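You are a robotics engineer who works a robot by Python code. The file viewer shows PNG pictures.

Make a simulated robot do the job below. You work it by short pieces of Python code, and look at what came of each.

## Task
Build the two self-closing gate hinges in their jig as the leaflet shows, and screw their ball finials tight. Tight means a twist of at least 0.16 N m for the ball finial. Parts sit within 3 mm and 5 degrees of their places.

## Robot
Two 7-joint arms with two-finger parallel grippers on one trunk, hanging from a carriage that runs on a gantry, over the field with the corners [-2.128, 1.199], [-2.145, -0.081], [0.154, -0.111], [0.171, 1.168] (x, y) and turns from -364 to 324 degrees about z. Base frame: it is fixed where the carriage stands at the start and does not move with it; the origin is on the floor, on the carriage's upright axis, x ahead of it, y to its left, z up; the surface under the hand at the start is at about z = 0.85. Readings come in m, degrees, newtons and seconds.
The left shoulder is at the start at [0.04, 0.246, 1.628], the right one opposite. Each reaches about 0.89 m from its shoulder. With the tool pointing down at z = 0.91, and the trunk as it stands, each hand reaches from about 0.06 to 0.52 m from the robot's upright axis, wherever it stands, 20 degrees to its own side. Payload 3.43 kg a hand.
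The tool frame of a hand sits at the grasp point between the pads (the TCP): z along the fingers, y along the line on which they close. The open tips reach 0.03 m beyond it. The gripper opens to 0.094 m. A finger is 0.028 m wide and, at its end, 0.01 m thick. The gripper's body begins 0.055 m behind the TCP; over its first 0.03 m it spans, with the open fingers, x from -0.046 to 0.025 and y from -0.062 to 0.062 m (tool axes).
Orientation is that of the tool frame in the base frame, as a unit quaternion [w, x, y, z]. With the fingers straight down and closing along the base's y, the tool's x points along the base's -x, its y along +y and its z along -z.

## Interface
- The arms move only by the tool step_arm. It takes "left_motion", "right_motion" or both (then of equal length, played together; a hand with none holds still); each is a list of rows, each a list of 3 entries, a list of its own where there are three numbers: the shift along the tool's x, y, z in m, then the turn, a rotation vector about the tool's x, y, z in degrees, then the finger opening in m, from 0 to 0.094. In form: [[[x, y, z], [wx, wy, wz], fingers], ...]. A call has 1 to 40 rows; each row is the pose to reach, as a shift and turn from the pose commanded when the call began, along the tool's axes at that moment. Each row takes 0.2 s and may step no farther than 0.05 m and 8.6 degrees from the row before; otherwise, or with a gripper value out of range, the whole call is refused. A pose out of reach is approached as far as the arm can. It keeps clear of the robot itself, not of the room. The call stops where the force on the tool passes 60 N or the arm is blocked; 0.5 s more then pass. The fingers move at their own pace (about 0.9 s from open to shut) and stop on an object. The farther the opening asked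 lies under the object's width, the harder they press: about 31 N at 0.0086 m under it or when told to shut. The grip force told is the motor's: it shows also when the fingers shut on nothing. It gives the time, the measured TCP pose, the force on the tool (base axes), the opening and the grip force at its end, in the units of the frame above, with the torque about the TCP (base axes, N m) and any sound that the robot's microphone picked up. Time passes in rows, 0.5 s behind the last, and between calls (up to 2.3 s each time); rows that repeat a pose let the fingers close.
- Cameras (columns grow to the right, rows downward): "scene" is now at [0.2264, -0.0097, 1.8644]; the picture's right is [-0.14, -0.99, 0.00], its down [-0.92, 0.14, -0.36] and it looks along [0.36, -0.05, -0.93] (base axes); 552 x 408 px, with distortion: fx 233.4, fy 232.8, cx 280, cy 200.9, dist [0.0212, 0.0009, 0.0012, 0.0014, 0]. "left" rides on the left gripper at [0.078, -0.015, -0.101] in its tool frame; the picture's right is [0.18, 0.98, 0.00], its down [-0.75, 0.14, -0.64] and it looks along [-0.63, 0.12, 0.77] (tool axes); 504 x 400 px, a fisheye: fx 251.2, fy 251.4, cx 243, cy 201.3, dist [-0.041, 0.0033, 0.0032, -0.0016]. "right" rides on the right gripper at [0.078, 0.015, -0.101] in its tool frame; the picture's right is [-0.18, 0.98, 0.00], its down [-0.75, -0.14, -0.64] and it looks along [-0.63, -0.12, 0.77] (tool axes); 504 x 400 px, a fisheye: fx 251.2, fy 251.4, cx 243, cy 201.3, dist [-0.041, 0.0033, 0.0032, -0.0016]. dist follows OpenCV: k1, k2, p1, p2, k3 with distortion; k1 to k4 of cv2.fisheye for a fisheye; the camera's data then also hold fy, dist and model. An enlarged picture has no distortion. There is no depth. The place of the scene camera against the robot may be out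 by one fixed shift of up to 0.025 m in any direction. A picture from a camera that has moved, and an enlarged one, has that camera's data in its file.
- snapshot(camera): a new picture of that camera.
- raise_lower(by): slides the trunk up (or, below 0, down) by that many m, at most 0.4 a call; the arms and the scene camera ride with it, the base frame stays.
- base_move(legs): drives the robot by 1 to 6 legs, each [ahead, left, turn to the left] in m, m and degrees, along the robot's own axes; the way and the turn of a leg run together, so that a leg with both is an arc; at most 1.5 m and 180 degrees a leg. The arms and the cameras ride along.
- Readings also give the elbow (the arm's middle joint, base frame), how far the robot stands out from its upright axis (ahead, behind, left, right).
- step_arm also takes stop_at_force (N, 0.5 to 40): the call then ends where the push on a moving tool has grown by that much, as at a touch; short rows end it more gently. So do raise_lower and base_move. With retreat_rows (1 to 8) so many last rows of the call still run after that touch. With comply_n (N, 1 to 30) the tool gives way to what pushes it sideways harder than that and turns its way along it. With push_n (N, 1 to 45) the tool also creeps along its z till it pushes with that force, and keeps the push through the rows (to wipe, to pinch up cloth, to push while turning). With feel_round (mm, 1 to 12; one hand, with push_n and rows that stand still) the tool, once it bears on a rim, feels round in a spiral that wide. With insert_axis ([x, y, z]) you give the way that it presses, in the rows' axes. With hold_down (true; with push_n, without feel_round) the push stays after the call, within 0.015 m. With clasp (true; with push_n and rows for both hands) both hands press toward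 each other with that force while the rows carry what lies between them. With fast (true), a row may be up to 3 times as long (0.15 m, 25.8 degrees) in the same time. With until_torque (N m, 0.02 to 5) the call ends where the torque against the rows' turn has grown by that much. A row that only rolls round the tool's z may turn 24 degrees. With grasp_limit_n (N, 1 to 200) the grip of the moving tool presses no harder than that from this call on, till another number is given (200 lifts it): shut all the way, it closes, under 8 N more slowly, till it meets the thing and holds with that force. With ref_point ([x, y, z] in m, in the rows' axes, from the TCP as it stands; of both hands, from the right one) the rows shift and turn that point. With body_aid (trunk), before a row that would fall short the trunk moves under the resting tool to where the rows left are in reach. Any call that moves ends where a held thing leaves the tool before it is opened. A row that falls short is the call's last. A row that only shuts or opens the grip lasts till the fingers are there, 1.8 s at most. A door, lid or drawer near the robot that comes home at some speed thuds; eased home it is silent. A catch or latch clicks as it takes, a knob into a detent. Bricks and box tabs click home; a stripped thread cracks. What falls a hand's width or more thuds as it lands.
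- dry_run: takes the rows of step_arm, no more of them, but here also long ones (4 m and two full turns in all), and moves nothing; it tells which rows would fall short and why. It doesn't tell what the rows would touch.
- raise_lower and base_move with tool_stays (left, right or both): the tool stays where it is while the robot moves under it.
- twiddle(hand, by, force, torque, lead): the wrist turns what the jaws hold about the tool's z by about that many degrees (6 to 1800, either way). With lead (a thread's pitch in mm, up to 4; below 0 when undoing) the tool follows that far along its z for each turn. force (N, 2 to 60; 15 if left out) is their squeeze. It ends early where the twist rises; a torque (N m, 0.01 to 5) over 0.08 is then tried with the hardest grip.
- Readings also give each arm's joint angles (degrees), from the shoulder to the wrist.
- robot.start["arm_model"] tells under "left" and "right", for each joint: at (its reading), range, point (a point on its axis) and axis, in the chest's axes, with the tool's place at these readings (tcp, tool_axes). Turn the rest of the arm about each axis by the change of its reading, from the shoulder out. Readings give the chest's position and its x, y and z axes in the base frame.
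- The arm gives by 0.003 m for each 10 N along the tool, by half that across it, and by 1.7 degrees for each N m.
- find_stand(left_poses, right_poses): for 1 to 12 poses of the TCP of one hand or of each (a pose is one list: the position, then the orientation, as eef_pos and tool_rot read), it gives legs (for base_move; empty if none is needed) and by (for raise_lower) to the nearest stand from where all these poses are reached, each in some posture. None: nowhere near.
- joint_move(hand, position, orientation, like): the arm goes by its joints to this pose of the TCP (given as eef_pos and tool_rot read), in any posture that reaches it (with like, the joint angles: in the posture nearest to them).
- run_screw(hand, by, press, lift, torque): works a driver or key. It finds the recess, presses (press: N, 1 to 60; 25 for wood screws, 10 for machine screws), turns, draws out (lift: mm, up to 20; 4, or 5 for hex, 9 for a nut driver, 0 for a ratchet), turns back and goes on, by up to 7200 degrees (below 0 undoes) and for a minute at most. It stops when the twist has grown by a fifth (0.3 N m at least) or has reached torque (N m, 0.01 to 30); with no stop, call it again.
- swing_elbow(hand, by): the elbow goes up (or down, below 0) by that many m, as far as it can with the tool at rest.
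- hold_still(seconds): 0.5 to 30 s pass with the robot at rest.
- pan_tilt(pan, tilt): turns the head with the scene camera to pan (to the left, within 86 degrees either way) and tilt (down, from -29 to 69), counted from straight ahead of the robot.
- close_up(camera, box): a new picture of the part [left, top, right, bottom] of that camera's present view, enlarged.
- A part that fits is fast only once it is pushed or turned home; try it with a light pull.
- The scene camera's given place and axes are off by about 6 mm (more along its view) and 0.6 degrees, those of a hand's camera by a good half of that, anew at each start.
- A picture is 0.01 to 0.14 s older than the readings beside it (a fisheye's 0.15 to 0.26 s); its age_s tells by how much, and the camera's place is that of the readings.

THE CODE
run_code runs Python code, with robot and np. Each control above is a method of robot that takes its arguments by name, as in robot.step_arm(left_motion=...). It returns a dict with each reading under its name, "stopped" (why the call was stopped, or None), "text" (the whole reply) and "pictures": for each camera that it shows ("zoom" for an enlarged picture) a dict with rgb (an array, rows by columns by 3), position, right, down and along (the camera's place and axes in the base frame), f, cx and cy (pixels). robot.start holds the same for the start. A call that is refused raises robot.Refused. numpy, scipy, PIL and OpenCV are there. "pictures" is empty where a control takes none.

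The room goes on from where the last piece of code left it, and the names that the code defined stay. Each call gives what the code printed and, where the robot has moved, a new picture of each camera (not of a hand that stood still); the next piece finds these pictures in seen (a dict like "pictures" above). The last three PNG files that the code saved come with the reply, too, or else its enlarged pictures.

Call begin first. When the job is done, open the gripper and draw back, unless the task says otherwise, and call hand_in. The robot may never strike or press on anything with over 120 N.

Request:
begin()

```text
The code runs in /workdir/runs/start0.
time: 0.0
left_eef_pos: [0.6289, 0.1985, 1.2037]
left_tool_rot: [0.0, 0.0, 1.0, 0.0]
left_contact_force: [-1.2, 0.5, 0.5]
left_torque: [-0.01, 0.01, -0.04]
left_finger_gap: 0.0938
left_finger_force: 0.1
left_joint angles: [37.1, -2.8, -3.1, 60.6, -2.4, -97.7, 6.6]
left_elbow: [0.271, 0.2298, 1.3752]
right_eef_pos: [0.4836, -0.3586, 1.1657]
right_tool_rot: [-0.001, 0.0, 1.0, 0.0]
right_contact_force: [-0.5, 0.4, 0.4]
right_torque: [-0.01, 0.0, 0.0]
right_finger_gap: 0.0939
right_finger_force: 0.0
right_joint angles: [12.3, 9.3, 0.9, 89.3, 37.1, -104.9, -39.1]
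right_elbow: [0.1414, -0.3005, 1.3076]
trunk travel left (down, up): [-0.781, 0.0]
robot x, y, heading: [0.0029, -0.0004, 0.1]
stands out: [0.676, 0.094, 0.306, 0.421]
chest position: [-0.0007, 0.0012, 1.6285]
chest axes: [[1.0, 0.0, 0.0], [0.0, 1.0, 0.0], [0.0, 0.0, 1.0]]
head pan, tilt: [-8.3, 68.8]
at 0 s; pictures: scene, right, left
```

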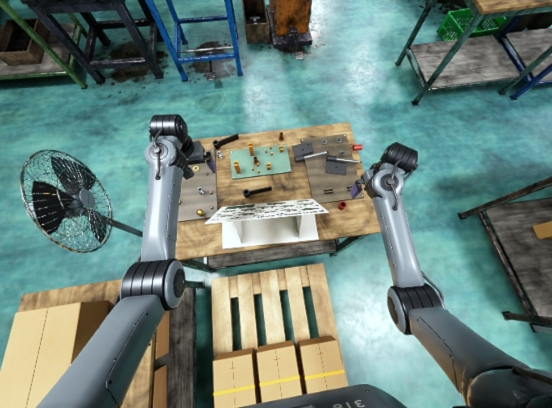

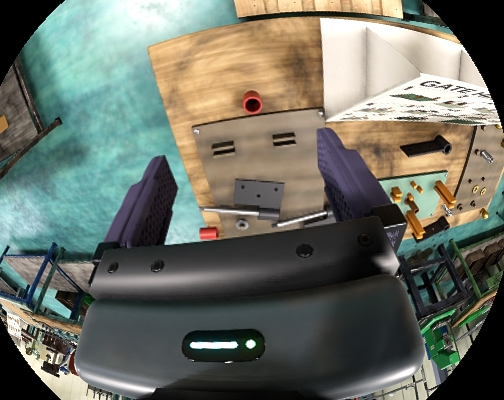

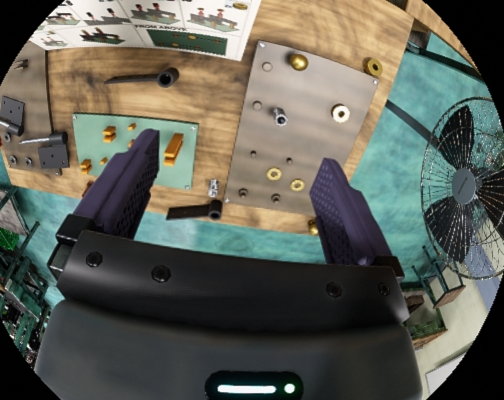

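```python
import time
print(robot.start.keys())
print(robot.start['arm_model'])
for k,v in robot.start['pictures'].items():
    print(k,{a:b for a,b in v.items() if a!='rgb'})
r=robot.close_up(camera='scene',box=[170,115,380,265])
r2=robot.close_up(camera='left',box=[20,0,270,100])
```

```text
dict_keys(['stopped', 'text', 'time', 'left_eef_pos', 'left_tool_rot', 'left_contact_force', 'left_torque', 'left_finger_gap', 'left_finger_force', 'left_joint angles', 'left_elbow', 'right_eef_pos', 'right_tool_rot', 'right_contact_force', 'right_torque', 'right_finger_gap', 'right_finger_force', 'right_joint angles', 'right_elbow', 'trunk travel left (down, up)', 'robot x, y, heading', 'stands out', 'chest position', 'chest axes', 'head pan, tilt', 'pictures', 'arm_model'])
{'left': {'at': [37.06, -2.79, -3.15, 60.58, -2.41, -97.72, 6.57], 'range': [[-66.0, 170.0], [-23.0, 147.0], [-147.0, 147.0], [2.0, 144.0], [-84.0, 84.0], [-115.0, 115.0], [-172.0, 172.0]], 'point': [[0.04, 0.1732, 0.0], [0.04, 0.2462, 0.0], [0.1012, 0.2412, -0.081], [0.2688, 0.228, -0.2512], [0.5527, 0.2072, -0.2441], [0.6296, 0.1984, -0.2336], [0.6296, 0.1984, -0.2886]], 'axis': [[0.0, -1.0, 0.0], [0.798, 0.0, 0.6026], [-0.6019, 0.0486, 0.7971], [-0.073, -0.9973, 0.0057], [-0.1336, 0.0154, 0.9909], [-0.1145, -0.9934, 0.0], [0.0, 0.0, 1.0]], 'slides': [False, False, False, False, False, False, False], 'tcp': [0.6296, 0.1984, -0.4236], 'tool_axes': [[-1.0, 0.0, 0.0], [0.0, 1.0, 0.0], [0.0, 0.0, -1.0]]}, 'right': {'at': [12.31, 9.3, 0.91, 89.34, 37.09, -104.85, -39.06], 'range': [[-66.0, 170.0], [-23.0, 147.0], [-147.0, 147.0], [2.0, 144.0], [-84.0, 84.0], [-115.0, 115.0], [-172.0, 172.0]], 'point': [[0.04, -0.1732, 0.0], [0.04, -0.2462, 0.0], [0.0614, -0.2626, -0.098], [0.1418, -0.3014, -0.3199], [0.4251, -0.3115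, -0.2922], [0.4837, -0.3591, -0.2722], [0.4837, -0.3591, -0.3272]], 'axis': [[0.0, -1.0, 0.0], [-0.977, 0.0, -0.2132], [0.2104, -0.1617, -0.9642], [-0.05, -0.9867, 0.1545], [0.1991, -0.1615, -0.9666], [-0.6301, -0.7765, 0.0], [0.0, 0.0, -1.0]], 'slides': [False, False, False, False, False, False, False], 'tcp': [0.4837, -0.3591, -0.4622], 'tool_axes': [[-1.0, 0.0001, 0.0], [0.0001, 1.0, 0.0], [0.0, 0.0, -1.0]]}}
scene {'position': array([ 0.2264, -0.0097,  1.8644]), 'right': array([-0.1448, -0.9895,  0.    ]), 'down': array([-0.9222,  0.135 , -0.3624]), 'along': array([ 0.3585, -0.0525, -0.932 ]), 'f': 233.4, 'cx': 280.0, 'cy': 200.9, 'fy': 232.8, 'dist': array([0.0212, 0.0009, 0.0012, 0.0014, 0.    ]), 'model': 'radial', 'age_s': 0.04}
right {'position': array([ 0.4061, -0.3447,  1.2665]), 'right': array([1.845e-01, 9.829e-01, 1.000e-04]), 'down': array([ 0.7537, -0.1414,  0.6418]), 'along': array([ 0.6308, -0.1183, -0.7669]), 'f': 251.2, 'cx': 243.0, 'cy': 201.3, 'fy': 251.4, 'dist': array([-0.041 ,  0.0033,  0.0032, -0.0016]), 'model': 'fisheye', 'age_s': 0.227}
left {'position': array([0.5527, 0.1837, 1.3052]), 'right': array([-1.842e-01,  9.829e-01, -8.000e-04]), 'down': array([0.7527, 0.1417, 0.6429]), 'along': array([ 0.6321,  0.1178, -0.7659]), 'f': 251.2, 'cx': 243.0, 'cy': 201.3, 'fy': 251.4, 'dist': array([-0.041 ,  0.0033,  0.0032, -0.0016]), 'model': 'fisheye', 'age_s': 0.199}
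at 0 s; pictures: 002_zoom.png, 003_zoom.png
```

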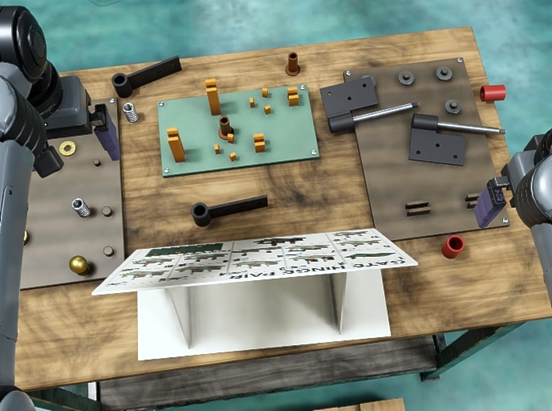

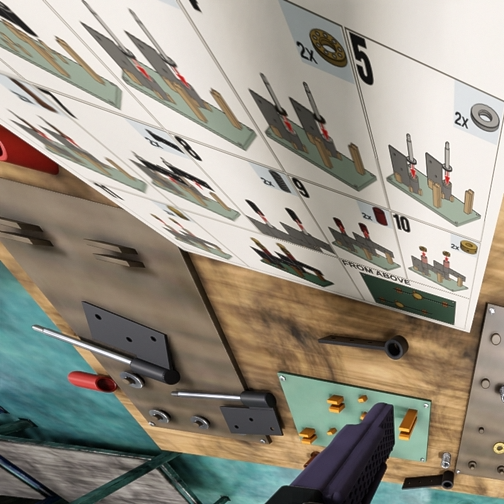

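```python
import cv2, os
from PIL import Image
from scipy.spatial.transform import Rotation as Rot
np.set_printoptions(precision=4,suppress=True,linewidth=160)
def q2R(q): return Rot.from_quat([q[1],q[2],q[3],q[0]]).as_matrix()
def R2q(R):
    q=Rot.from_matrix(R).as_quat(); return [float(q[3]),float(q[0]),float(q[1]),float(q[2])]
def camR(p): return np.array([p['right'],p['down'],p['along']]).T
def Kof(p): return np.array([[p['f'],0,p['cx']],[0,p.get('fy',p['f']),p['cy']],[0,0,1.]])
def ray(p,uv):
    uv=np.array(uv,float).reshape(-1,1,2); K=Kof(p); m=p.get('model')
    if m=='fisheye':
        x=(uv[:,0,0]-K[0,2])/K[0,0]; y=(uv[:,0,1]-K[1,2])/K[1,1]; td=np.hypot(x,y); t=td.copy(); k=p['dist']
        for i in range(20): t=td/(1+k[0]*t**2+k[1]*t**4+k[2]*t**6+k[3]*t**8)
        s=np.sin(t)/np.maximum(td,1e-12); d=np.c_[x*s,y*s,np.cos(t)]
    elif m=='radial':
        n=cv2.undistortPoints(uv,K,np.array(p['dist'])).reshape(-1,2); d=np.c_[n,np.ones(len(n))]
    else:
        d=np.c_[(uv[:,0,0]-K[0,2])/K[0,0],(uv[:,0,1]-K[1,2])/K[1,1],np.ones(len(uv))]
    d=d/np.linalg.norm(d,axis=1,keepdims=True)
    d=d@camR(p).T
    return d[0] if len(d)==1 else d
def proj(p,P):
    P=np.array(P,float).reshape(-1,3); c=(P-p['position'])@camR(p); K=Kof(p); m=p.get('model')
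    if m=='fisheye':
        r=np.hypot(c[:,0],c[:,1]); t=np.arctan2(r,c[:,2]); k=p['dist']
        td=t*(1+k[0]*t**2+k[1]*t**4+k[2]*t**6+k[3]*t**8); s=td/np.maximum(r,1e-12)
        uv=np.c_[K[0,0]*c[:,0]*s+K[0,2],K[1,1]*c[:,1]*s+K[1,2]]
    elif m=='radial':
        uv=cv2.projectPoints(c,np.zeros(3),np.zeros(3),K,np.array(p['dist']))[0].reshape(-1,2)
    else:
        uv=np.c_[K[0,0]*c[:,0]/c[:,2]+K[0,2],K[1,1]*c[:,1]/c[:,2]+K[1,2]]
    return uv[0] if len(uv)==1 else uv
def onz(p,uv,z):
    d=ray(p,uv); o=p['position']
    if d.ndim==1: return o+d*(z-o[2])/d[2]
    return o+d*((z-o[2])/d[:,2])[:,None]
def tri(obs):
    A=np.zeros((3,3)); b=np.zeros(3)
    for p,uv in obs:
        d=ray(p,uv); M=np.eye(3)-np.outer(d,d); A+=M; b+=M@p['position']
    X=np.linalg.solve(A,b)
    res=[float(np.linalg.norm(np.cross(X-p['position'],ray(p,uv)))) for p,uv in obs]
    return X,np.round(np.array(res)*1000,2)
Z0=r['pictures']['zoom']; print({a:b for a,b in Z0.items() if a!='rgb'},Z0['rgb'].shape)
for n,uv in dict(jigA=(160,101),jigB=(304,84),jigC=(320,158),jigD=(163,176),leafL=(122,252),leafR=(376,229),standL=(139,359),standR=(391,336),tableFR=(472,27),trayR1=(344,71),trayR2=(462,58),trayR3=(508,228),trayR4=(374,230),trayL=(124,280),lever1=(120,84),lever2=(202,214),spring=(131,117),post=(293,70),red1=(493,94),red2=(453,250)).items():
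    print(n,onz(Z0,uv,0.85))
print(r.keys()); print(r['text'])
```

```text
{'position': array([ 0.2264, -0.0097,  1.8644]), 'right': array([-0.1448, -0.9895,  0.    ]), 'down': array([-0.9222,  0.135 , -0.3624]), 'along': array([ 0.3585, -0.0525, -0.932 ]), 'f': 616.1, 'cx': 289.5, 'cy': 234.2, 'age_s': 0.04} (411, 552, 3)
jigA [0.9255 0.1404 0.85  ]
jigB [ 0.9237 -0.1404  0.85  ]
jigC [ 0.7585 -0.1448  0.85  ]
jigD [0.7635 0.1461 0.85  ]
leafL [0.626  0.2275 0.85  ]
leafR [ 0.6042 -0.22    0.85  ]
standL [0.4353 0.2088 0.85  ]
standR [ 0.4128 -0.2073  0.85  ]
tableFR [ 1.0099 -0.4993  0.85  ]
trayR1 [ 0.9423 -0.223   0.85  ]
trayR2 [ 0.9387 -0.4605  0.85  ]
trayR3 [ 0.5722 -0.452   0.85  ]
trayR4 [ 0.6028 -0.2161  0.85  ]
trayL [0.5743 0.2266 0.85  ]
lever1 [0.9757 0.2149 0.85  ]
lever2 [0.6776 0.0825 0.85  ]
spring [0.8977 0.1976 0.85  ]
post [ 0.9591 -0.124   0.85  ]
red1 [ 0.8479 -0.4993  0.85  ]
red2 [ 0.5458 -0.3455  0.85  ]
dict_keys(['stopped', 'text', '2.64 times; it has an f, cx and cy of its own', 'pictures'])
2.64 times; it has an f, cx and cy of its own
at 0 s; pictures: none, as the robot has not moved
```

```python
S=dict(robot.start)
def upd(r):
    for k,v in r.items():
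        if k not in('pictures',): S[k]=v
    return r
def pose(h): return np.array(S[h+'_eef_pos'],float), q2R(S[h+'_tool_rot'])
def Rz(a): return Rot.from_euler('z',a,degrees=True).as_matrix()
def Ry(a): return Rot.from_euler('y',a,degrees=True).as_matrix()
def Rx(a): return Rot.from_euler('x',a,degrees=True).as_matrix()
RD=np.diag([-1.,1,-1])
def down(yaw): return Rz(yaw)@RD
def brief(h=None):
    for hh in ([h] if h else ['left','right']):
        p,R=pose(hh)
        print(hh,'p',p,'z',R[:,2].round(3),'yaw',round(np.degrees(np.arctan2(-R[1,0],-R[0,0])),1),'F',S[hh+'_contact_force'],'T',S[hh+'_torque'],'gap',S[hh+'_finger_gap'],'ff',S[hh+'_finger_force'],'\n   q',S[hh+'_joint angles'],'elb',S[hh+'_elbow'],'stopped',S['stopped'])
GR={'left':0.094,'right':0.094}
def mkrows(h,pos,R=None,g=None,v=0.03,w=7.0,p0=None,R0=None):
    if p0 is None: p0,R0=pose(h)
    if R is None: R=R0
    if g is None: g=GR[h]
    d=R0.T@(np.array(pos,float)-p0); rv=Rot.from_matrix(R0.T@R).as_rotvec(degrees=True)
    n=int(max(1,np.ceil(np.linalg.norm(d)/v),np.ceil(np.linalg.norm(rv)/w)))
    return [[(d*i/n).tolist(),(rv*i/n).tolist(),float(g)] for i in range(1,n+1)]
for k,uv in dict(TL=(92,294),TR=(418,264)).items():
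    for z in (1.03,1.06,1.09): print(k,z,onz(Z0,uv,z))
L0=robot.start['pictures']['left']; R0_=robot.start['pictures']['right']; Sc=robot.start['pictures']['scene']
print('red2',tri([(Z0,(453,250)),(R0_,(252,102))]))
print('jigD',tri([(Z0,(163,176)),(L0,(198,123))]))
print('jigC',tri([(Z0,(320,158)),(L0,(74,114))]))
print('leafBL',tri([(Z0,(122,252)),(L0,(241,61))]))
print('leafTR',tri([(Z0,(418,264)),(R0_,(421,73))]))
def P7(p,R): return [float(x) for x in p]+R2q(R)
r=robot.find_stand(left_poses=[P7([0.70,0.0,1.2],down(180)),P7([0.85,0.0,0.9],down(0))]); print(r['text'])
```

```text
TL 1.03 [0.4985 0.23   1.03  ]
TL 1.06 [0.4887 0.2213 1.06  ]
TL 1.09 [0.4789 0.2127 1.09  ]
TR 1.03 [ 0.4757 -0.2315  1.03  ]
TR 1.06 [ 0.4667 -0.2235  1.06  ]
TR 1.09 [ 0.4578 -0.2155  1.09  ]
red2 (array([ 0.5484, -0.3536,  0.8249]), array([5.16, 5.16]))
jigD (array([0.7226, 0.1369, 0.9197]), array([3.96, 3.96]))
jigC (array([ 0.7385, -0.1399,  0.8817]), array([3.05, 3.05]))
leafBL (array([0.5931, 0.1968, 0.9509]), array([9.93, 9.93]))
leafTR (array([ 0.4473, -0.2121,  1.1031]), array([6.29, 6.29]))
legs: [[0.1545, -0.1083, 0.0], [0.0, 0.0, -30.0]]
by: -0.4
at 0 s; pictures: scene
```

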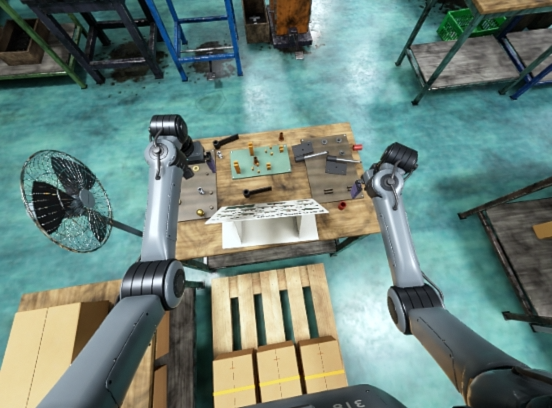

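```python
from scipy.optimize import least_squares
AM=robot.start['arm_model']
def fk_c(h,q):
    m=AM[h]; R=np.eye(3); t=np.zeros(3); pts=[]
    for i in range(7):
        a=np.array(m['axis'][i]); a=a/np.linalg.norm(a); p=np.array(m['point'][i])
        pts.append(R@p+t)
        Ri=Rot.from_rotvec(a*np.radians(q[i]-m['at'][i])).as_matrix()
        t=R@(p-Ri@p)+t; R=R@Ri
    return R@np.array(m['tcp'])+t, R@np.array(m['tool_axes']).T, np.array(pts)
def fk(h,q,stand=None):
    if stand is None: c=np.array(S['chest position']); Rc=np.array(S['chest axes']).T
    else: c=np.array([stand[0],stand[1],stand[3]]); Rc=Rz(stand[2])
    p,R,pts=fk_c(h,q); return Rc@p+c,Rc@R,pts@Rc.T+c
def ik(h,p,R,stand=None,q0=None,elbw=0.0,tries=1):
    rg=np.array(AM[h]['range']); best=None
    for t in range(tries):
        qq=np.array(q0 if q0 is not None else S[h+'_joint angles'],float) if t==0 else rg[:,0]+np.random.rand(7)*(rg[:,1]-rg[:,0])
        qq=np.clip(qq,rg[:,0]+3,rg[:,1]-3); qr=qq.copy()
        def f(q):
            pp,RR,pts=fk(h,q,stand)
            return np.r_[(pp-p)*100,Rot.from_matrix(R.T@RR).as_rotvec()*20,(q-qr)*0.0005,elbw*(2-pts[3][2])]
        s=least_squares(f,qq,bounds=(rg[:,0]+2,rg[:,1]-2),max_nfev=60)
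        e=np.linalg.norm(s.fun[:6])
        if best is None or e<best[1]: best=(s.x,e)
        if e<0.05: break
    return best
print(fk('left',S['left_joint angles'])[0], fk('right',S['right_joint angles'])[0])
r=upd(robot.base_move(legs=[[0.14,0.0,0]])); print(r['text'])
```

```text
[0.6293 0.1997 1.2054] [ 0.4827 -0.3578  1.166 ]
time: 1.6
left_eef_pos: [0.7709, 0.2, 1.2041]
left_tool_rot: [0.0, -0.001, 1.0, 0.0]
left_contact_force: [-0.3, -0.7, 0.3]
left_torque: [0.02, 0.0, 0.01]
left_finger_gap: 0.0938
left_finger_force: 0.1
left_joint angles: [37.1, -2.8, -3.1, 60.6, -2.4, -97.7, 6.6]
left_elbow: [0.4103, 0.2308, 1.3795]
right_eef_pos: [0.6264, -0.3571, 1.1661]
right_tool_rot: [-0.001, -0.001, 1.0, 0.0]
right_contact_force: [0.1, -0.8, -0.1]
right_torque: [-0.01, 0.01, -0.03]
right_finger_gap: 0.0939
right_finger_force: 0.0
right_joint angles: [12.3, 9.3, 0.9, 89.3, 37.1, -104.9, -39.1]
right_elbow: [0.2825, -0.3024, 1.308]
trunk travel left (down, up): [-0.781, 0.0]
robot x, y, heading: [0.1403, -0.0001, -0.0]
stands out: [0.676, 0.094, 0.306, 0.421]
chest position: [0.1421, 0.0004, 1.6282]
chest axes: [[1.0, 0.0019, 0.0001], [-0.0019, 1.0, 0.0], [-0.0001, 0.0, 1.0]]
head pan, tilt: [-8.3, 68.8]
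at 2 s; pictures: scene, right, left
```

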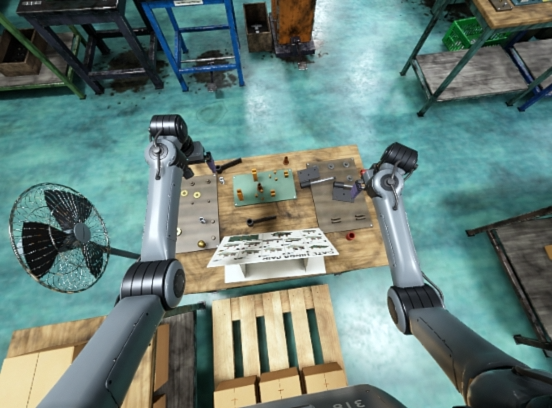

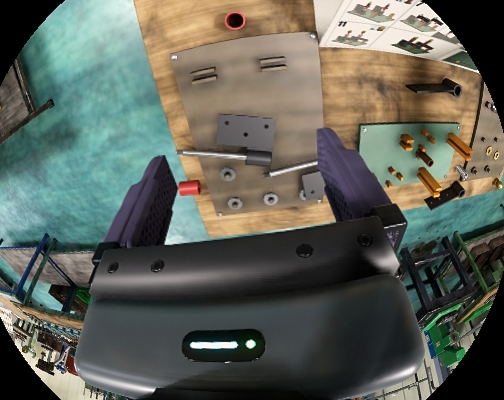

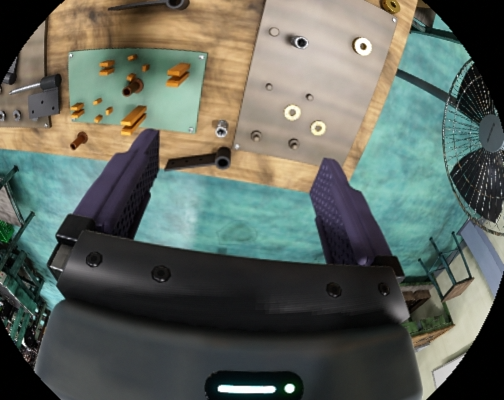

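```python
L1=seen['left']; R1=seen['right']; Sc1=seen['scene']
print('jigD',tri([(L1,(207,53)),(L0,(198,123)),(R1,(460,123))]))
print('jigC',tri([(L1,(69,51)),(L0,(74,114)),(R1,(361,124))]))
print('nut',tri([(L1,(362,46)),(L0,(341,113))]))
print('red2',tri([(R1,(235,21)),(R0_,(252,102))]))
print('trayR',tri([(R1,(174,56)),(R0_,(196,129))]))
for yaw in (-150,-120,150):
  for p in ([0.74,0.06,1.2],[0.72,0.06,1.17]):
    q,e=ik('left',np.array(p),down(yaw)); print(yaw,p,q.round(0),round(e,2))
```

```text
jigD (array([0.7463, 0.1309, 0.8567]), array([0.57, 0.66, 0.19]))
jigC (array([ 0.7416, -0.1561,  0.8616]), array([2.62, 3.44, 1.55]))
nut (array([0.6605, 0.3894, 0.8765]), array([0.87, 0.87]))
red2 (array([ 0.5332, -0.3531,  0.8563]), array([0.05, 0.05]))
trayR (array([ 0.5684, -0.4635,  0.8432]), array([0.49, 0.49]))
-150 [0.74, 0.06, 1.2] [ 47.  -9.  -8.  43. -66. -90. -72.] 0.0
-150 [0.72, 0.06, 1.17] [ 42.  -7. -12.  46. -66. -87. -71.] 0.0
-120 [0.74, 0.06, 1.2] [ 42. -10.  -6.  49. -55. -94. -54.] 0.0
-120 [0.72, 0.06, 1.17] [ 38.  -9.  -9.  52. -56. -91. -52.] 0.0
150 [0.74, 0.06, 1.2] [ 45. -19. -17.  42.  68. -89. 107.] 0.0
150 [0.72, 0.06, 1.17] [ 40. -20. -15.  44.  69. -85. 105.] 0.0
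at 2 s; pictures: none, as the robot has not moved
```

```python
def go(h,pos,R=None,g=None,v=0.03,w=7.0,hold=0,check=True,quiet=False,**kw):
    if g is not None: GR[h]=g
    rows=mkrows(h,pos,R,GR[h],v,w)
    rows+= [rows[-1]]*hold
    assert len(rows)<=40,len(rows)
    r=upd(robot.step_arm(**{h+'_motion':rows},**kw))
    if not quiet: brief(h)
    return r
def dry(h,pos,R=None,v=0.03,w=7.0):
    r=robot.dry_run(**{h+'_motion':mkrows(h,pos,R,None,v,w)}); print(r['text']); return r
dry('left',[0.74,0.08,1.21],down(-160))
```

```text
every row is in reach
at 2 s; pictures: scene
```

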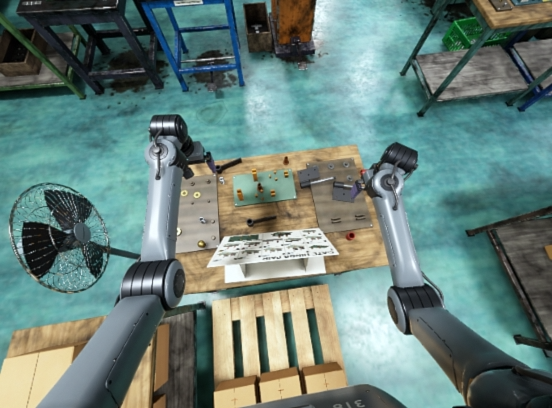

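```python
r=go('left',[0.74,0.08,1.21],down(-160))
```

```text
left p [0.7406 0.0797 1.2099] z [-0.002  0.002 -1.   ] yaw -159.9 F [0.3, 0.9, -0.1] T [-0.02, 0.0, -0.01] gap 0.0938 ff 0.1 
   q [45.7, -8.8, -1.8, 45.5, -70.2, -95.2, -82.3] elb [0.4438, 0.1936, 1.4169] stopped None
at 7 s; pictures: scene, left
```

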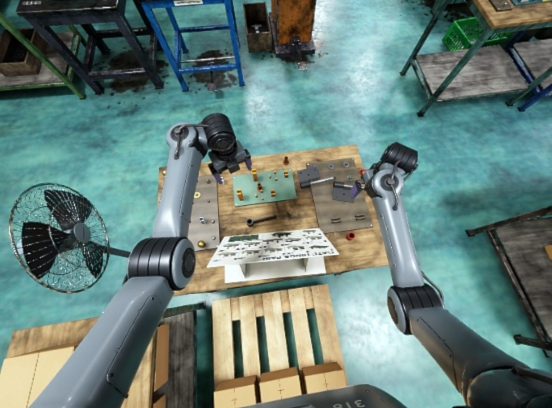

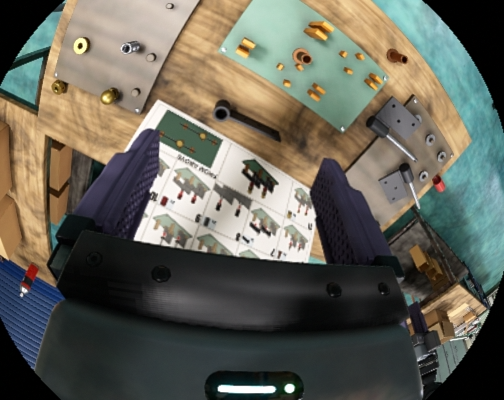

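```python
L2=seen['left']
print('leafBL',tri([(L2,(159,100)),(L0,(241,61))]))
for st in [None,(0.155,0.1,-30,1.55),(0.155,0.2,-45,1.55),(0.155,0.3,-60,1.55),(0.155,0.3,-80,1.5)]:
  for tilt in (20,30,40):
    R=Ry(tilt)@down(-188)
    cam=np.array([0.77,0.0,1.22]); p=cam-R@np.array([0.078,-0.015,-0.101])
    q,e=ik('left',p,R,stand=st,tries=3); print(st,tilt,p.round(3),q.round(0),round(e,2))
```

```text
leafBL (array([0.6138, 0.1928, 0.85  ]), array([1.81, 1.81]))
None 20 [ 0.661 -0.004  1.152] [  50.  -16.   -2.   21.  -56.  -94. -116.] 0.0
None 30 [ 0.651 -0.004  1.172] [  53.  -18.    7.   16.  -44. -104. -127.] 0.0
None 40 [ 0.644 -0.004  1.194] [  57.  -20.    9.   12.  -20. -110. -148.] 0.0
(0.155, 0.1, -30, 1.55) 20 [ 0.661 -0.004  1.152] [  61.   -0.   32.    4.  -82. -113.  -80.] 6.22
(0.155, 0.1, -30, 1.55) 30 [ 0.651 -0.004  1.172] [  70.    6. -145.   17.   82.  112.  103.] 5.32
(0.155, 0.1, -30, 1.55) 40 [ 0.644 -0.004  1.194] [ 99. -16. 145.  68.  82.  37.  75.] 1.58
(0.155, 0.2, -45, 1.55) 20 [ 0.661 -0.004  1.152] [  19.  -10.   11.   89.    0. -113. -148.] 4.03
(0.155, 0.2, -45, 1.55) 30 [ 0.651 -0.004  1.172] [ 79.  34. -96.  69. -81.  25. -19.] 0.0
(0.155, 0.2, -45, 1.55) 40 [ 0.644 -0.004  1.194] [  60.    6.   49.    4.  -74. -113.  -82.] 7.93
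(0.155, 0.3, -60, 1.55) 20 [ 0.661 -0.004  1.152] [ 70.  43. -81.  69. -82.   8. -14.] 0.0
(0.155, 0.3, -60, 1.55) 30 [ 0.651 -0.004  1.172] [ 74.  42. -87.  65. -82.  22. -16.] 0.0
(0.155, 0.3, -60, 1.55) 40 [ 0.644 -0.004  1.194] [ 79.  40. -97.  60. -82.  39. -20.] 0.0
(0.155, 0.3, -80, 1.5) 20 [ 0.661 -0.004  1.152] [ 65.  80. -78.  98. -76.  14.  -1.] 0.0
(0.155, 0.3, -80, 1.5) 30 [ 0.651 -0.004  1.172] [-40. 123.  -5. 102. -23.  43.  20.] 0.0
(0.155, 0.3, -80, 1.5) 40 [ 0.644 -0.004  1.194] [  53.   34.   70.    4.  -79. -113.  -77.] 15.92
at 7 s; pictures: none, as the robot has not moved
```

```python
R=Ry(27)@down(-188)
cam=np.array([0.765,-0.01,1.21]); p=cam-R@np.array([0.078,-0.015,-0.101])
d=dry('left',p,R)
if 'every row' in d['text']: r=go('left',p,R)
```

```text
every row is in reach
left p [ 0.6493 -0.013   1.1564] z [-0.452 -0.001 -0.892] yaw 170.8 F [-0.2, 0.6, -0.1] T [0.01, 0.02, -0.01] gap 0.0938 ff 0.0 
   q [54.6, -18.0, 1.9, 12.3, -46.8, -96.1, -124.2] elb [0.4645, 0.1455, 1.467] stopped None
at 8 s; pictures: scene, left
```

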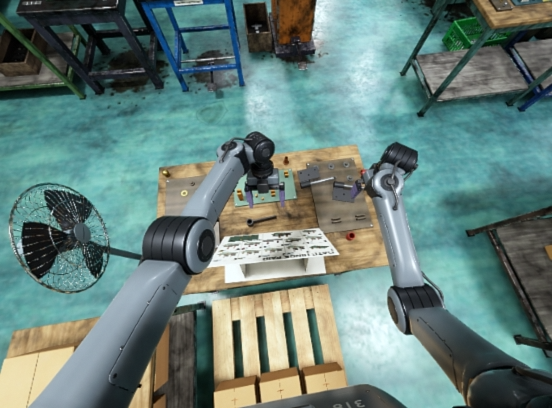

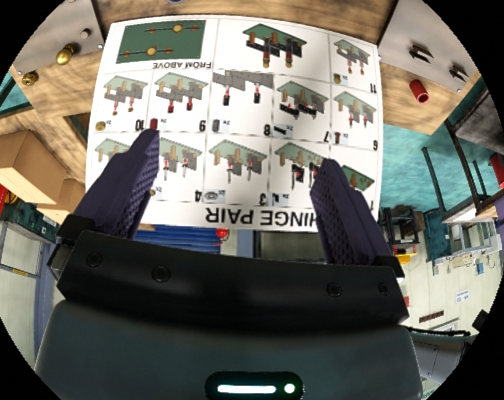

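```python
def zoom(cam,cx,cy,half,hy=None):
    hy=hy or half
    W,H=(552,408) if cam=='scene' else (504,400)
    box=[int(max(0,cx-half)),int(max(0,cy-hy)),int(min(W,cx+half)),int(min(H,cy+hy))]
    return robot.close_up(camera=cam,box=box)['pictures']['zoom']
def save(name,img,scale=1,rot=0):
    im=Image.fromarray(np.ascontiguousarray(np.rot90(img,rot)).astype(np.uint8))
    if scale!=1: im=im.resize((int(im.width*scale),int(im.height*scale)),Image.LANCZOS)
    im.save(name); 
L3=seen['left']
P={}
for n,(x,y,h) in {'3':(237,170,40),'6':(355,116,38),'7':(302,108,38),'8':(243,100,38),'9':(181,100,38),'10':(123,102,38),'11':(352,60,38),'fin':(275,45,50),'top':(162,45,52)}.items():
    P[n]=zoom('left',x,y,h); print(n,P[n]['rgb'].shape)
def sheet(name,keys,rot=2,scale=1.5):
    ims=[np.rot90(P[k]['rgb'],rot) for k in keys]; H=max(i.shape[0] for i in ims)
    ims=[np.pad(i,((0,H-i.shape[0]),(0,0),(0,0))) for i in ims]
    save(name,np.hstack(ims),scale)
sheet('a.png',['3','6','7'],scale=1.2); sheet('b.png',['8','9','10'],scale=1.2); sheet('c.png',['11','fin','top'],scale=1.2)
```

```text
3 (504, 504, 3)
6 (504, 504, 3)
7 (504, 504, 3)
8 (504, 504, 3)
9 (504, 504, 3)
10 (504, 504, 3)
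11 (504, 504, 3)
fin (504, 504, 3)
top (504, 504, 3)
at 8 s; pictures: a.png, b.png, c.png
```

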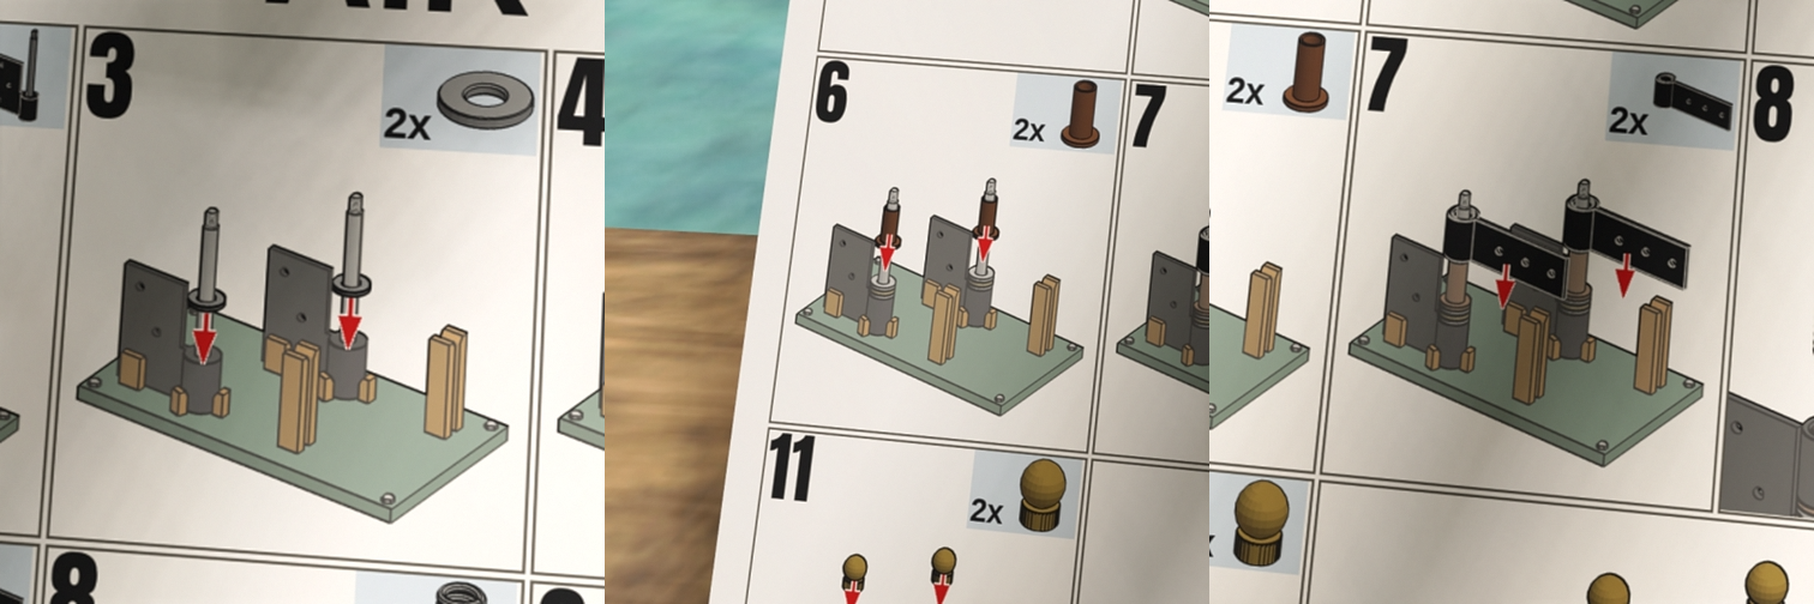

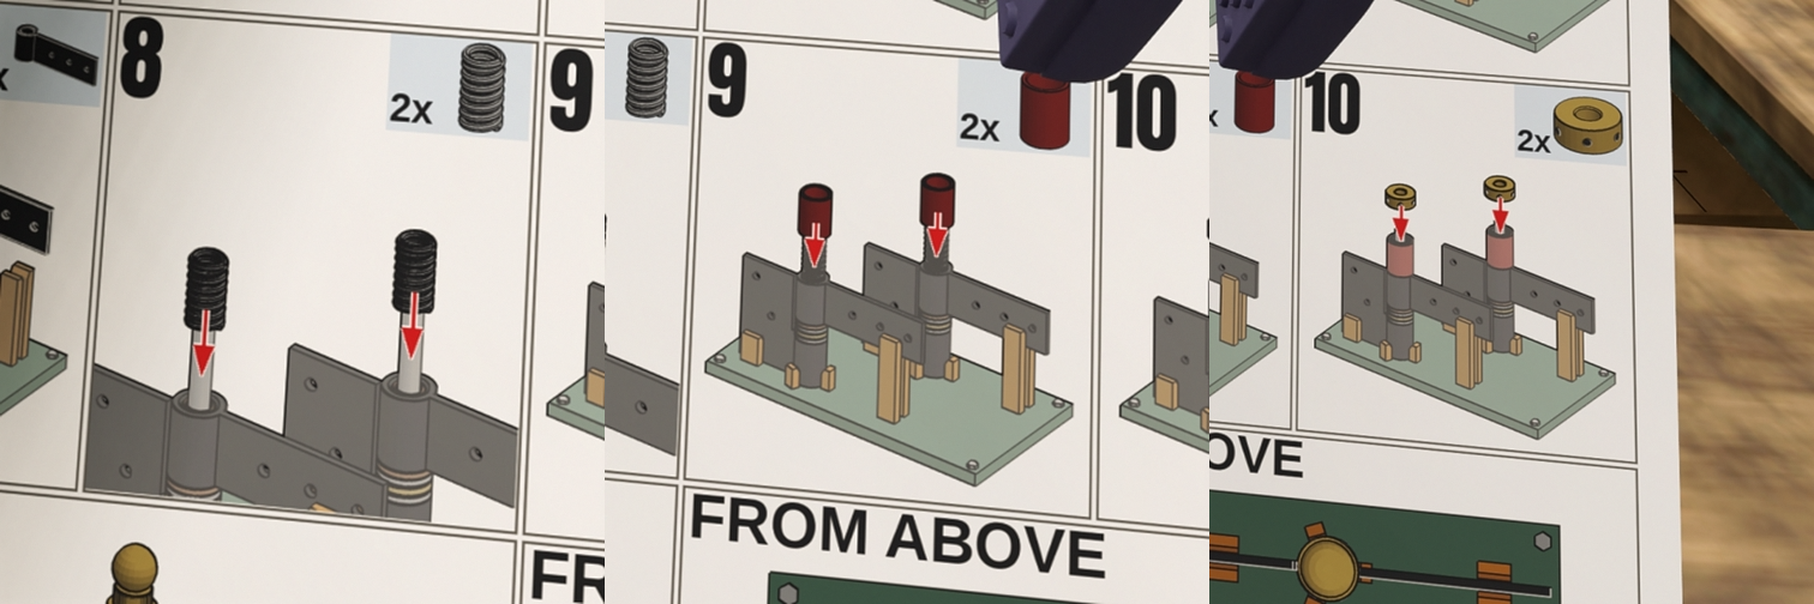

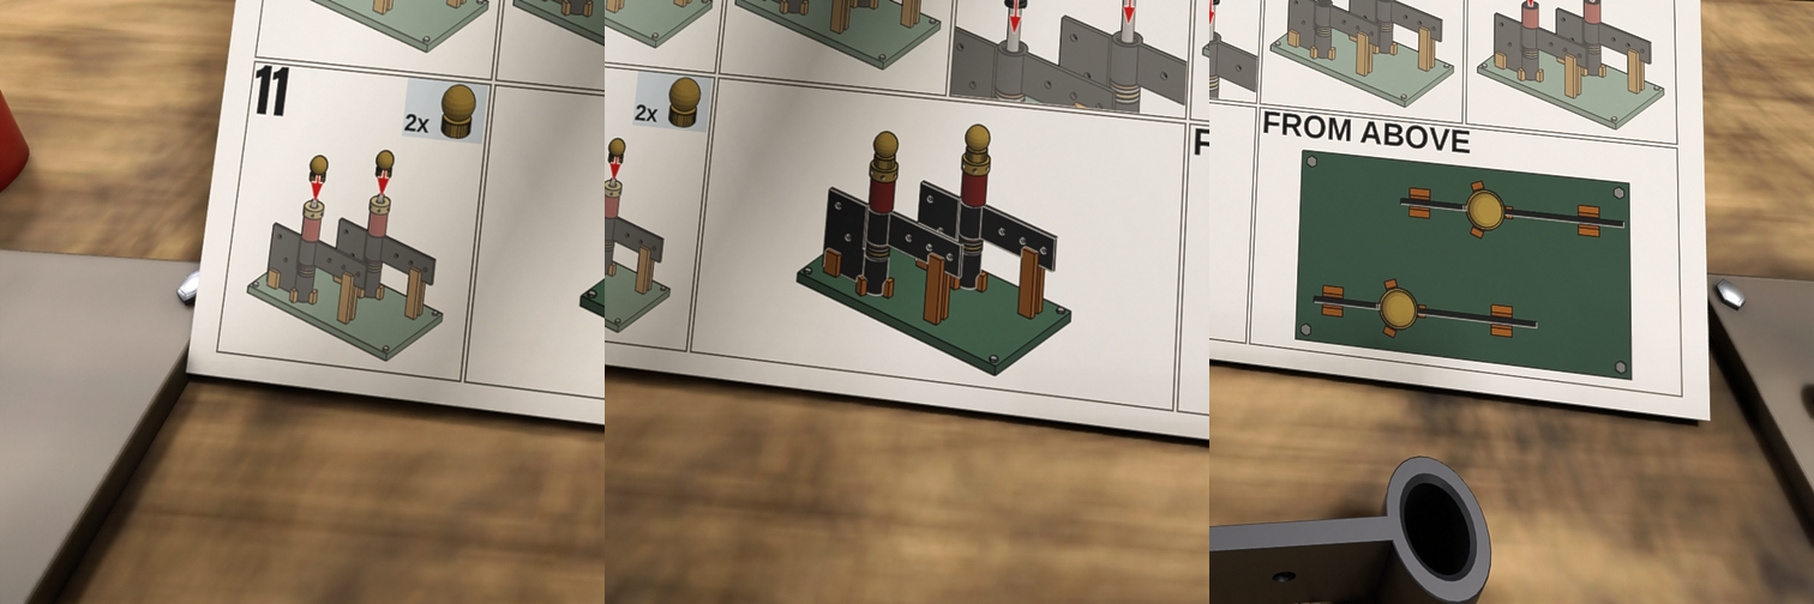

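```python
def grip(h,g,n=1,quiet=False,**kw):
    GR[h]=g
    r=upd(robot.step_arm(**{h+'_motion':[[[0,0,0],[0,0,0],float(g)]]*n},**kw))
    if not quiet: brief(h)
    return r
grip('left',0.0)
for n,(x,y,h) in {'1':(355,168,40),'2':(298,170,38),'4':(178,165,38),'5':(118,160,40),'t1':(330,200,60),'t2':(140,195,60)}.items():
    P[n]=zoom('left',x,y,h)
sheet('a.png',['1','2'],scale=1.5); sheet('b.png',['4','5'],scale=1.5); sheet('c.png',['t1','t2'],scale=1.2)
```

```text
left p [ 0.6493 -0.0133  1.1564] z [-0.452 -0.001 -0.892] yaw 170.8 F [-0.6, -0.8, 0.6] T [0.04, -0.01, -0.02] gap 0.0001 ff 24.3 
   q [54.6, -18.0, 1.9, 12.3, -46.7, -96.1, -124.2] elb [0.4645, 0.1455, 1.467] stopped None
at 10 s; pictures: scene, left, a.png, b.png, c.png
```

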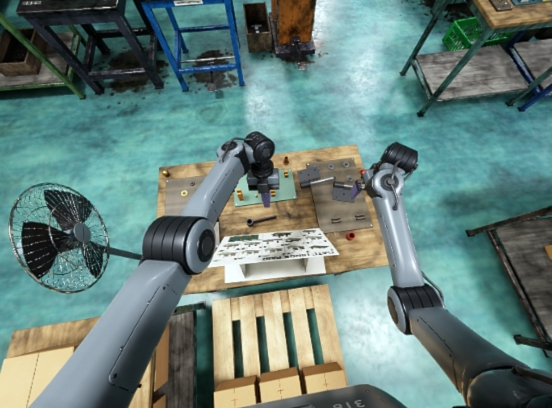

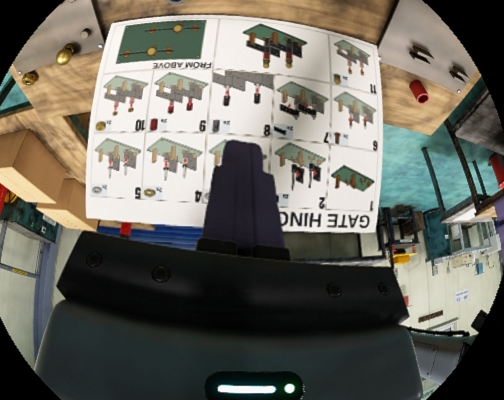

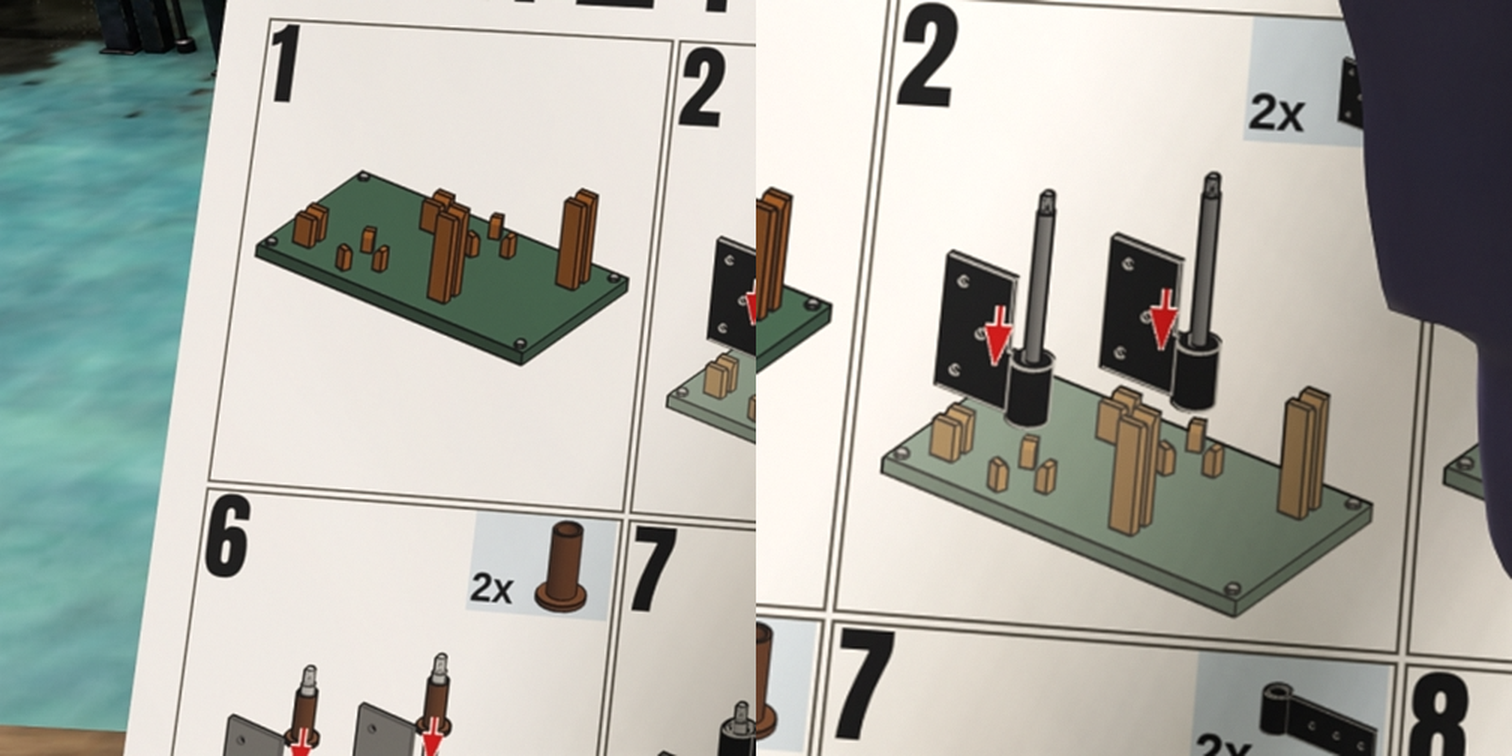

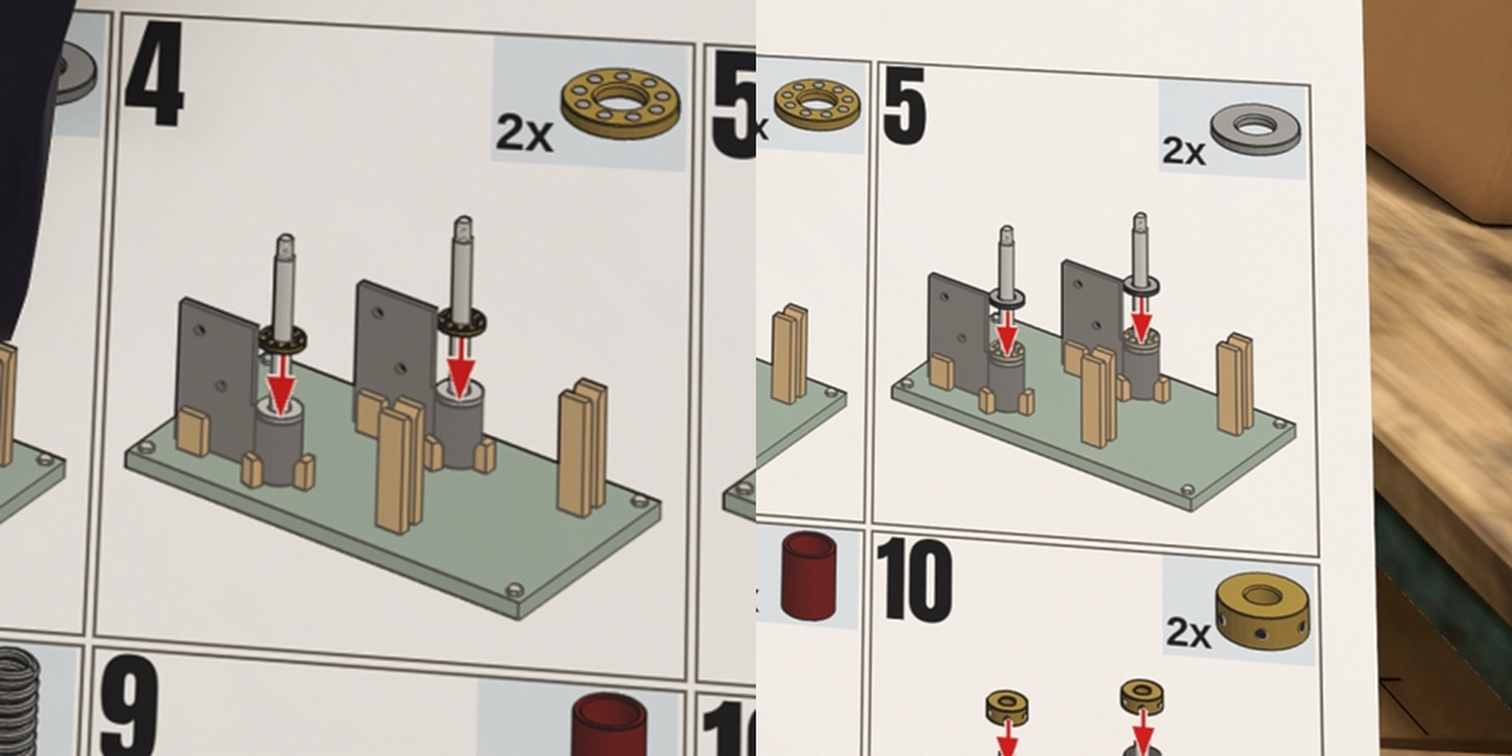

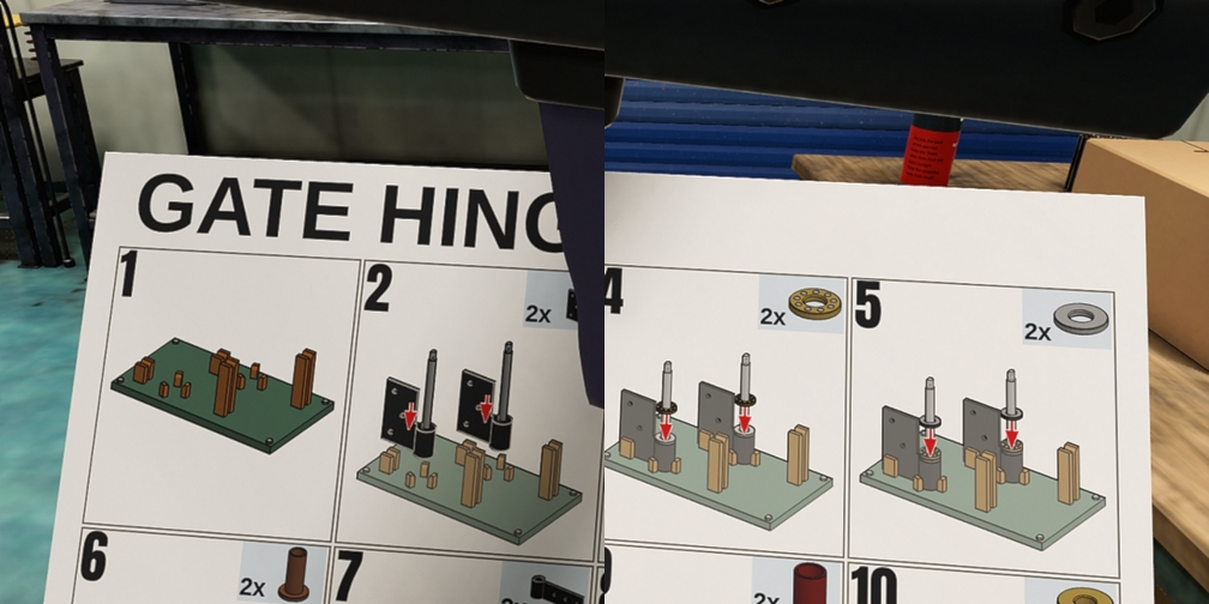

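```python
L4=seen['left']
r=go('left',[0.72,0.08,1.2],down(-150),g=0.094)
a=zoom('right',250,165,75); b=zoom('right',300,185,42); c=zoom('right',200,180,42)
P.update(a=a,b=b,c=c)
sheet('a.png',['a','b','c'],rot=0,scale=1.2)
```

```text
left p [0.7194 0.0773 1.1986] z [ 0.002 -0.001 -1.   ] yaw -150.0 F [0.2, -0.5, 0.1] T [0.02, -0.01, -0.03] gap 0.0941 ff 0.1 
   q [39.0, -10.9, 1.4, 54.3, -69.8, -100.0, -74.6] elb [0.4181, 0.1844, 1.3875] stopped None
at 12 s; pictures: scene, left, a.png
```

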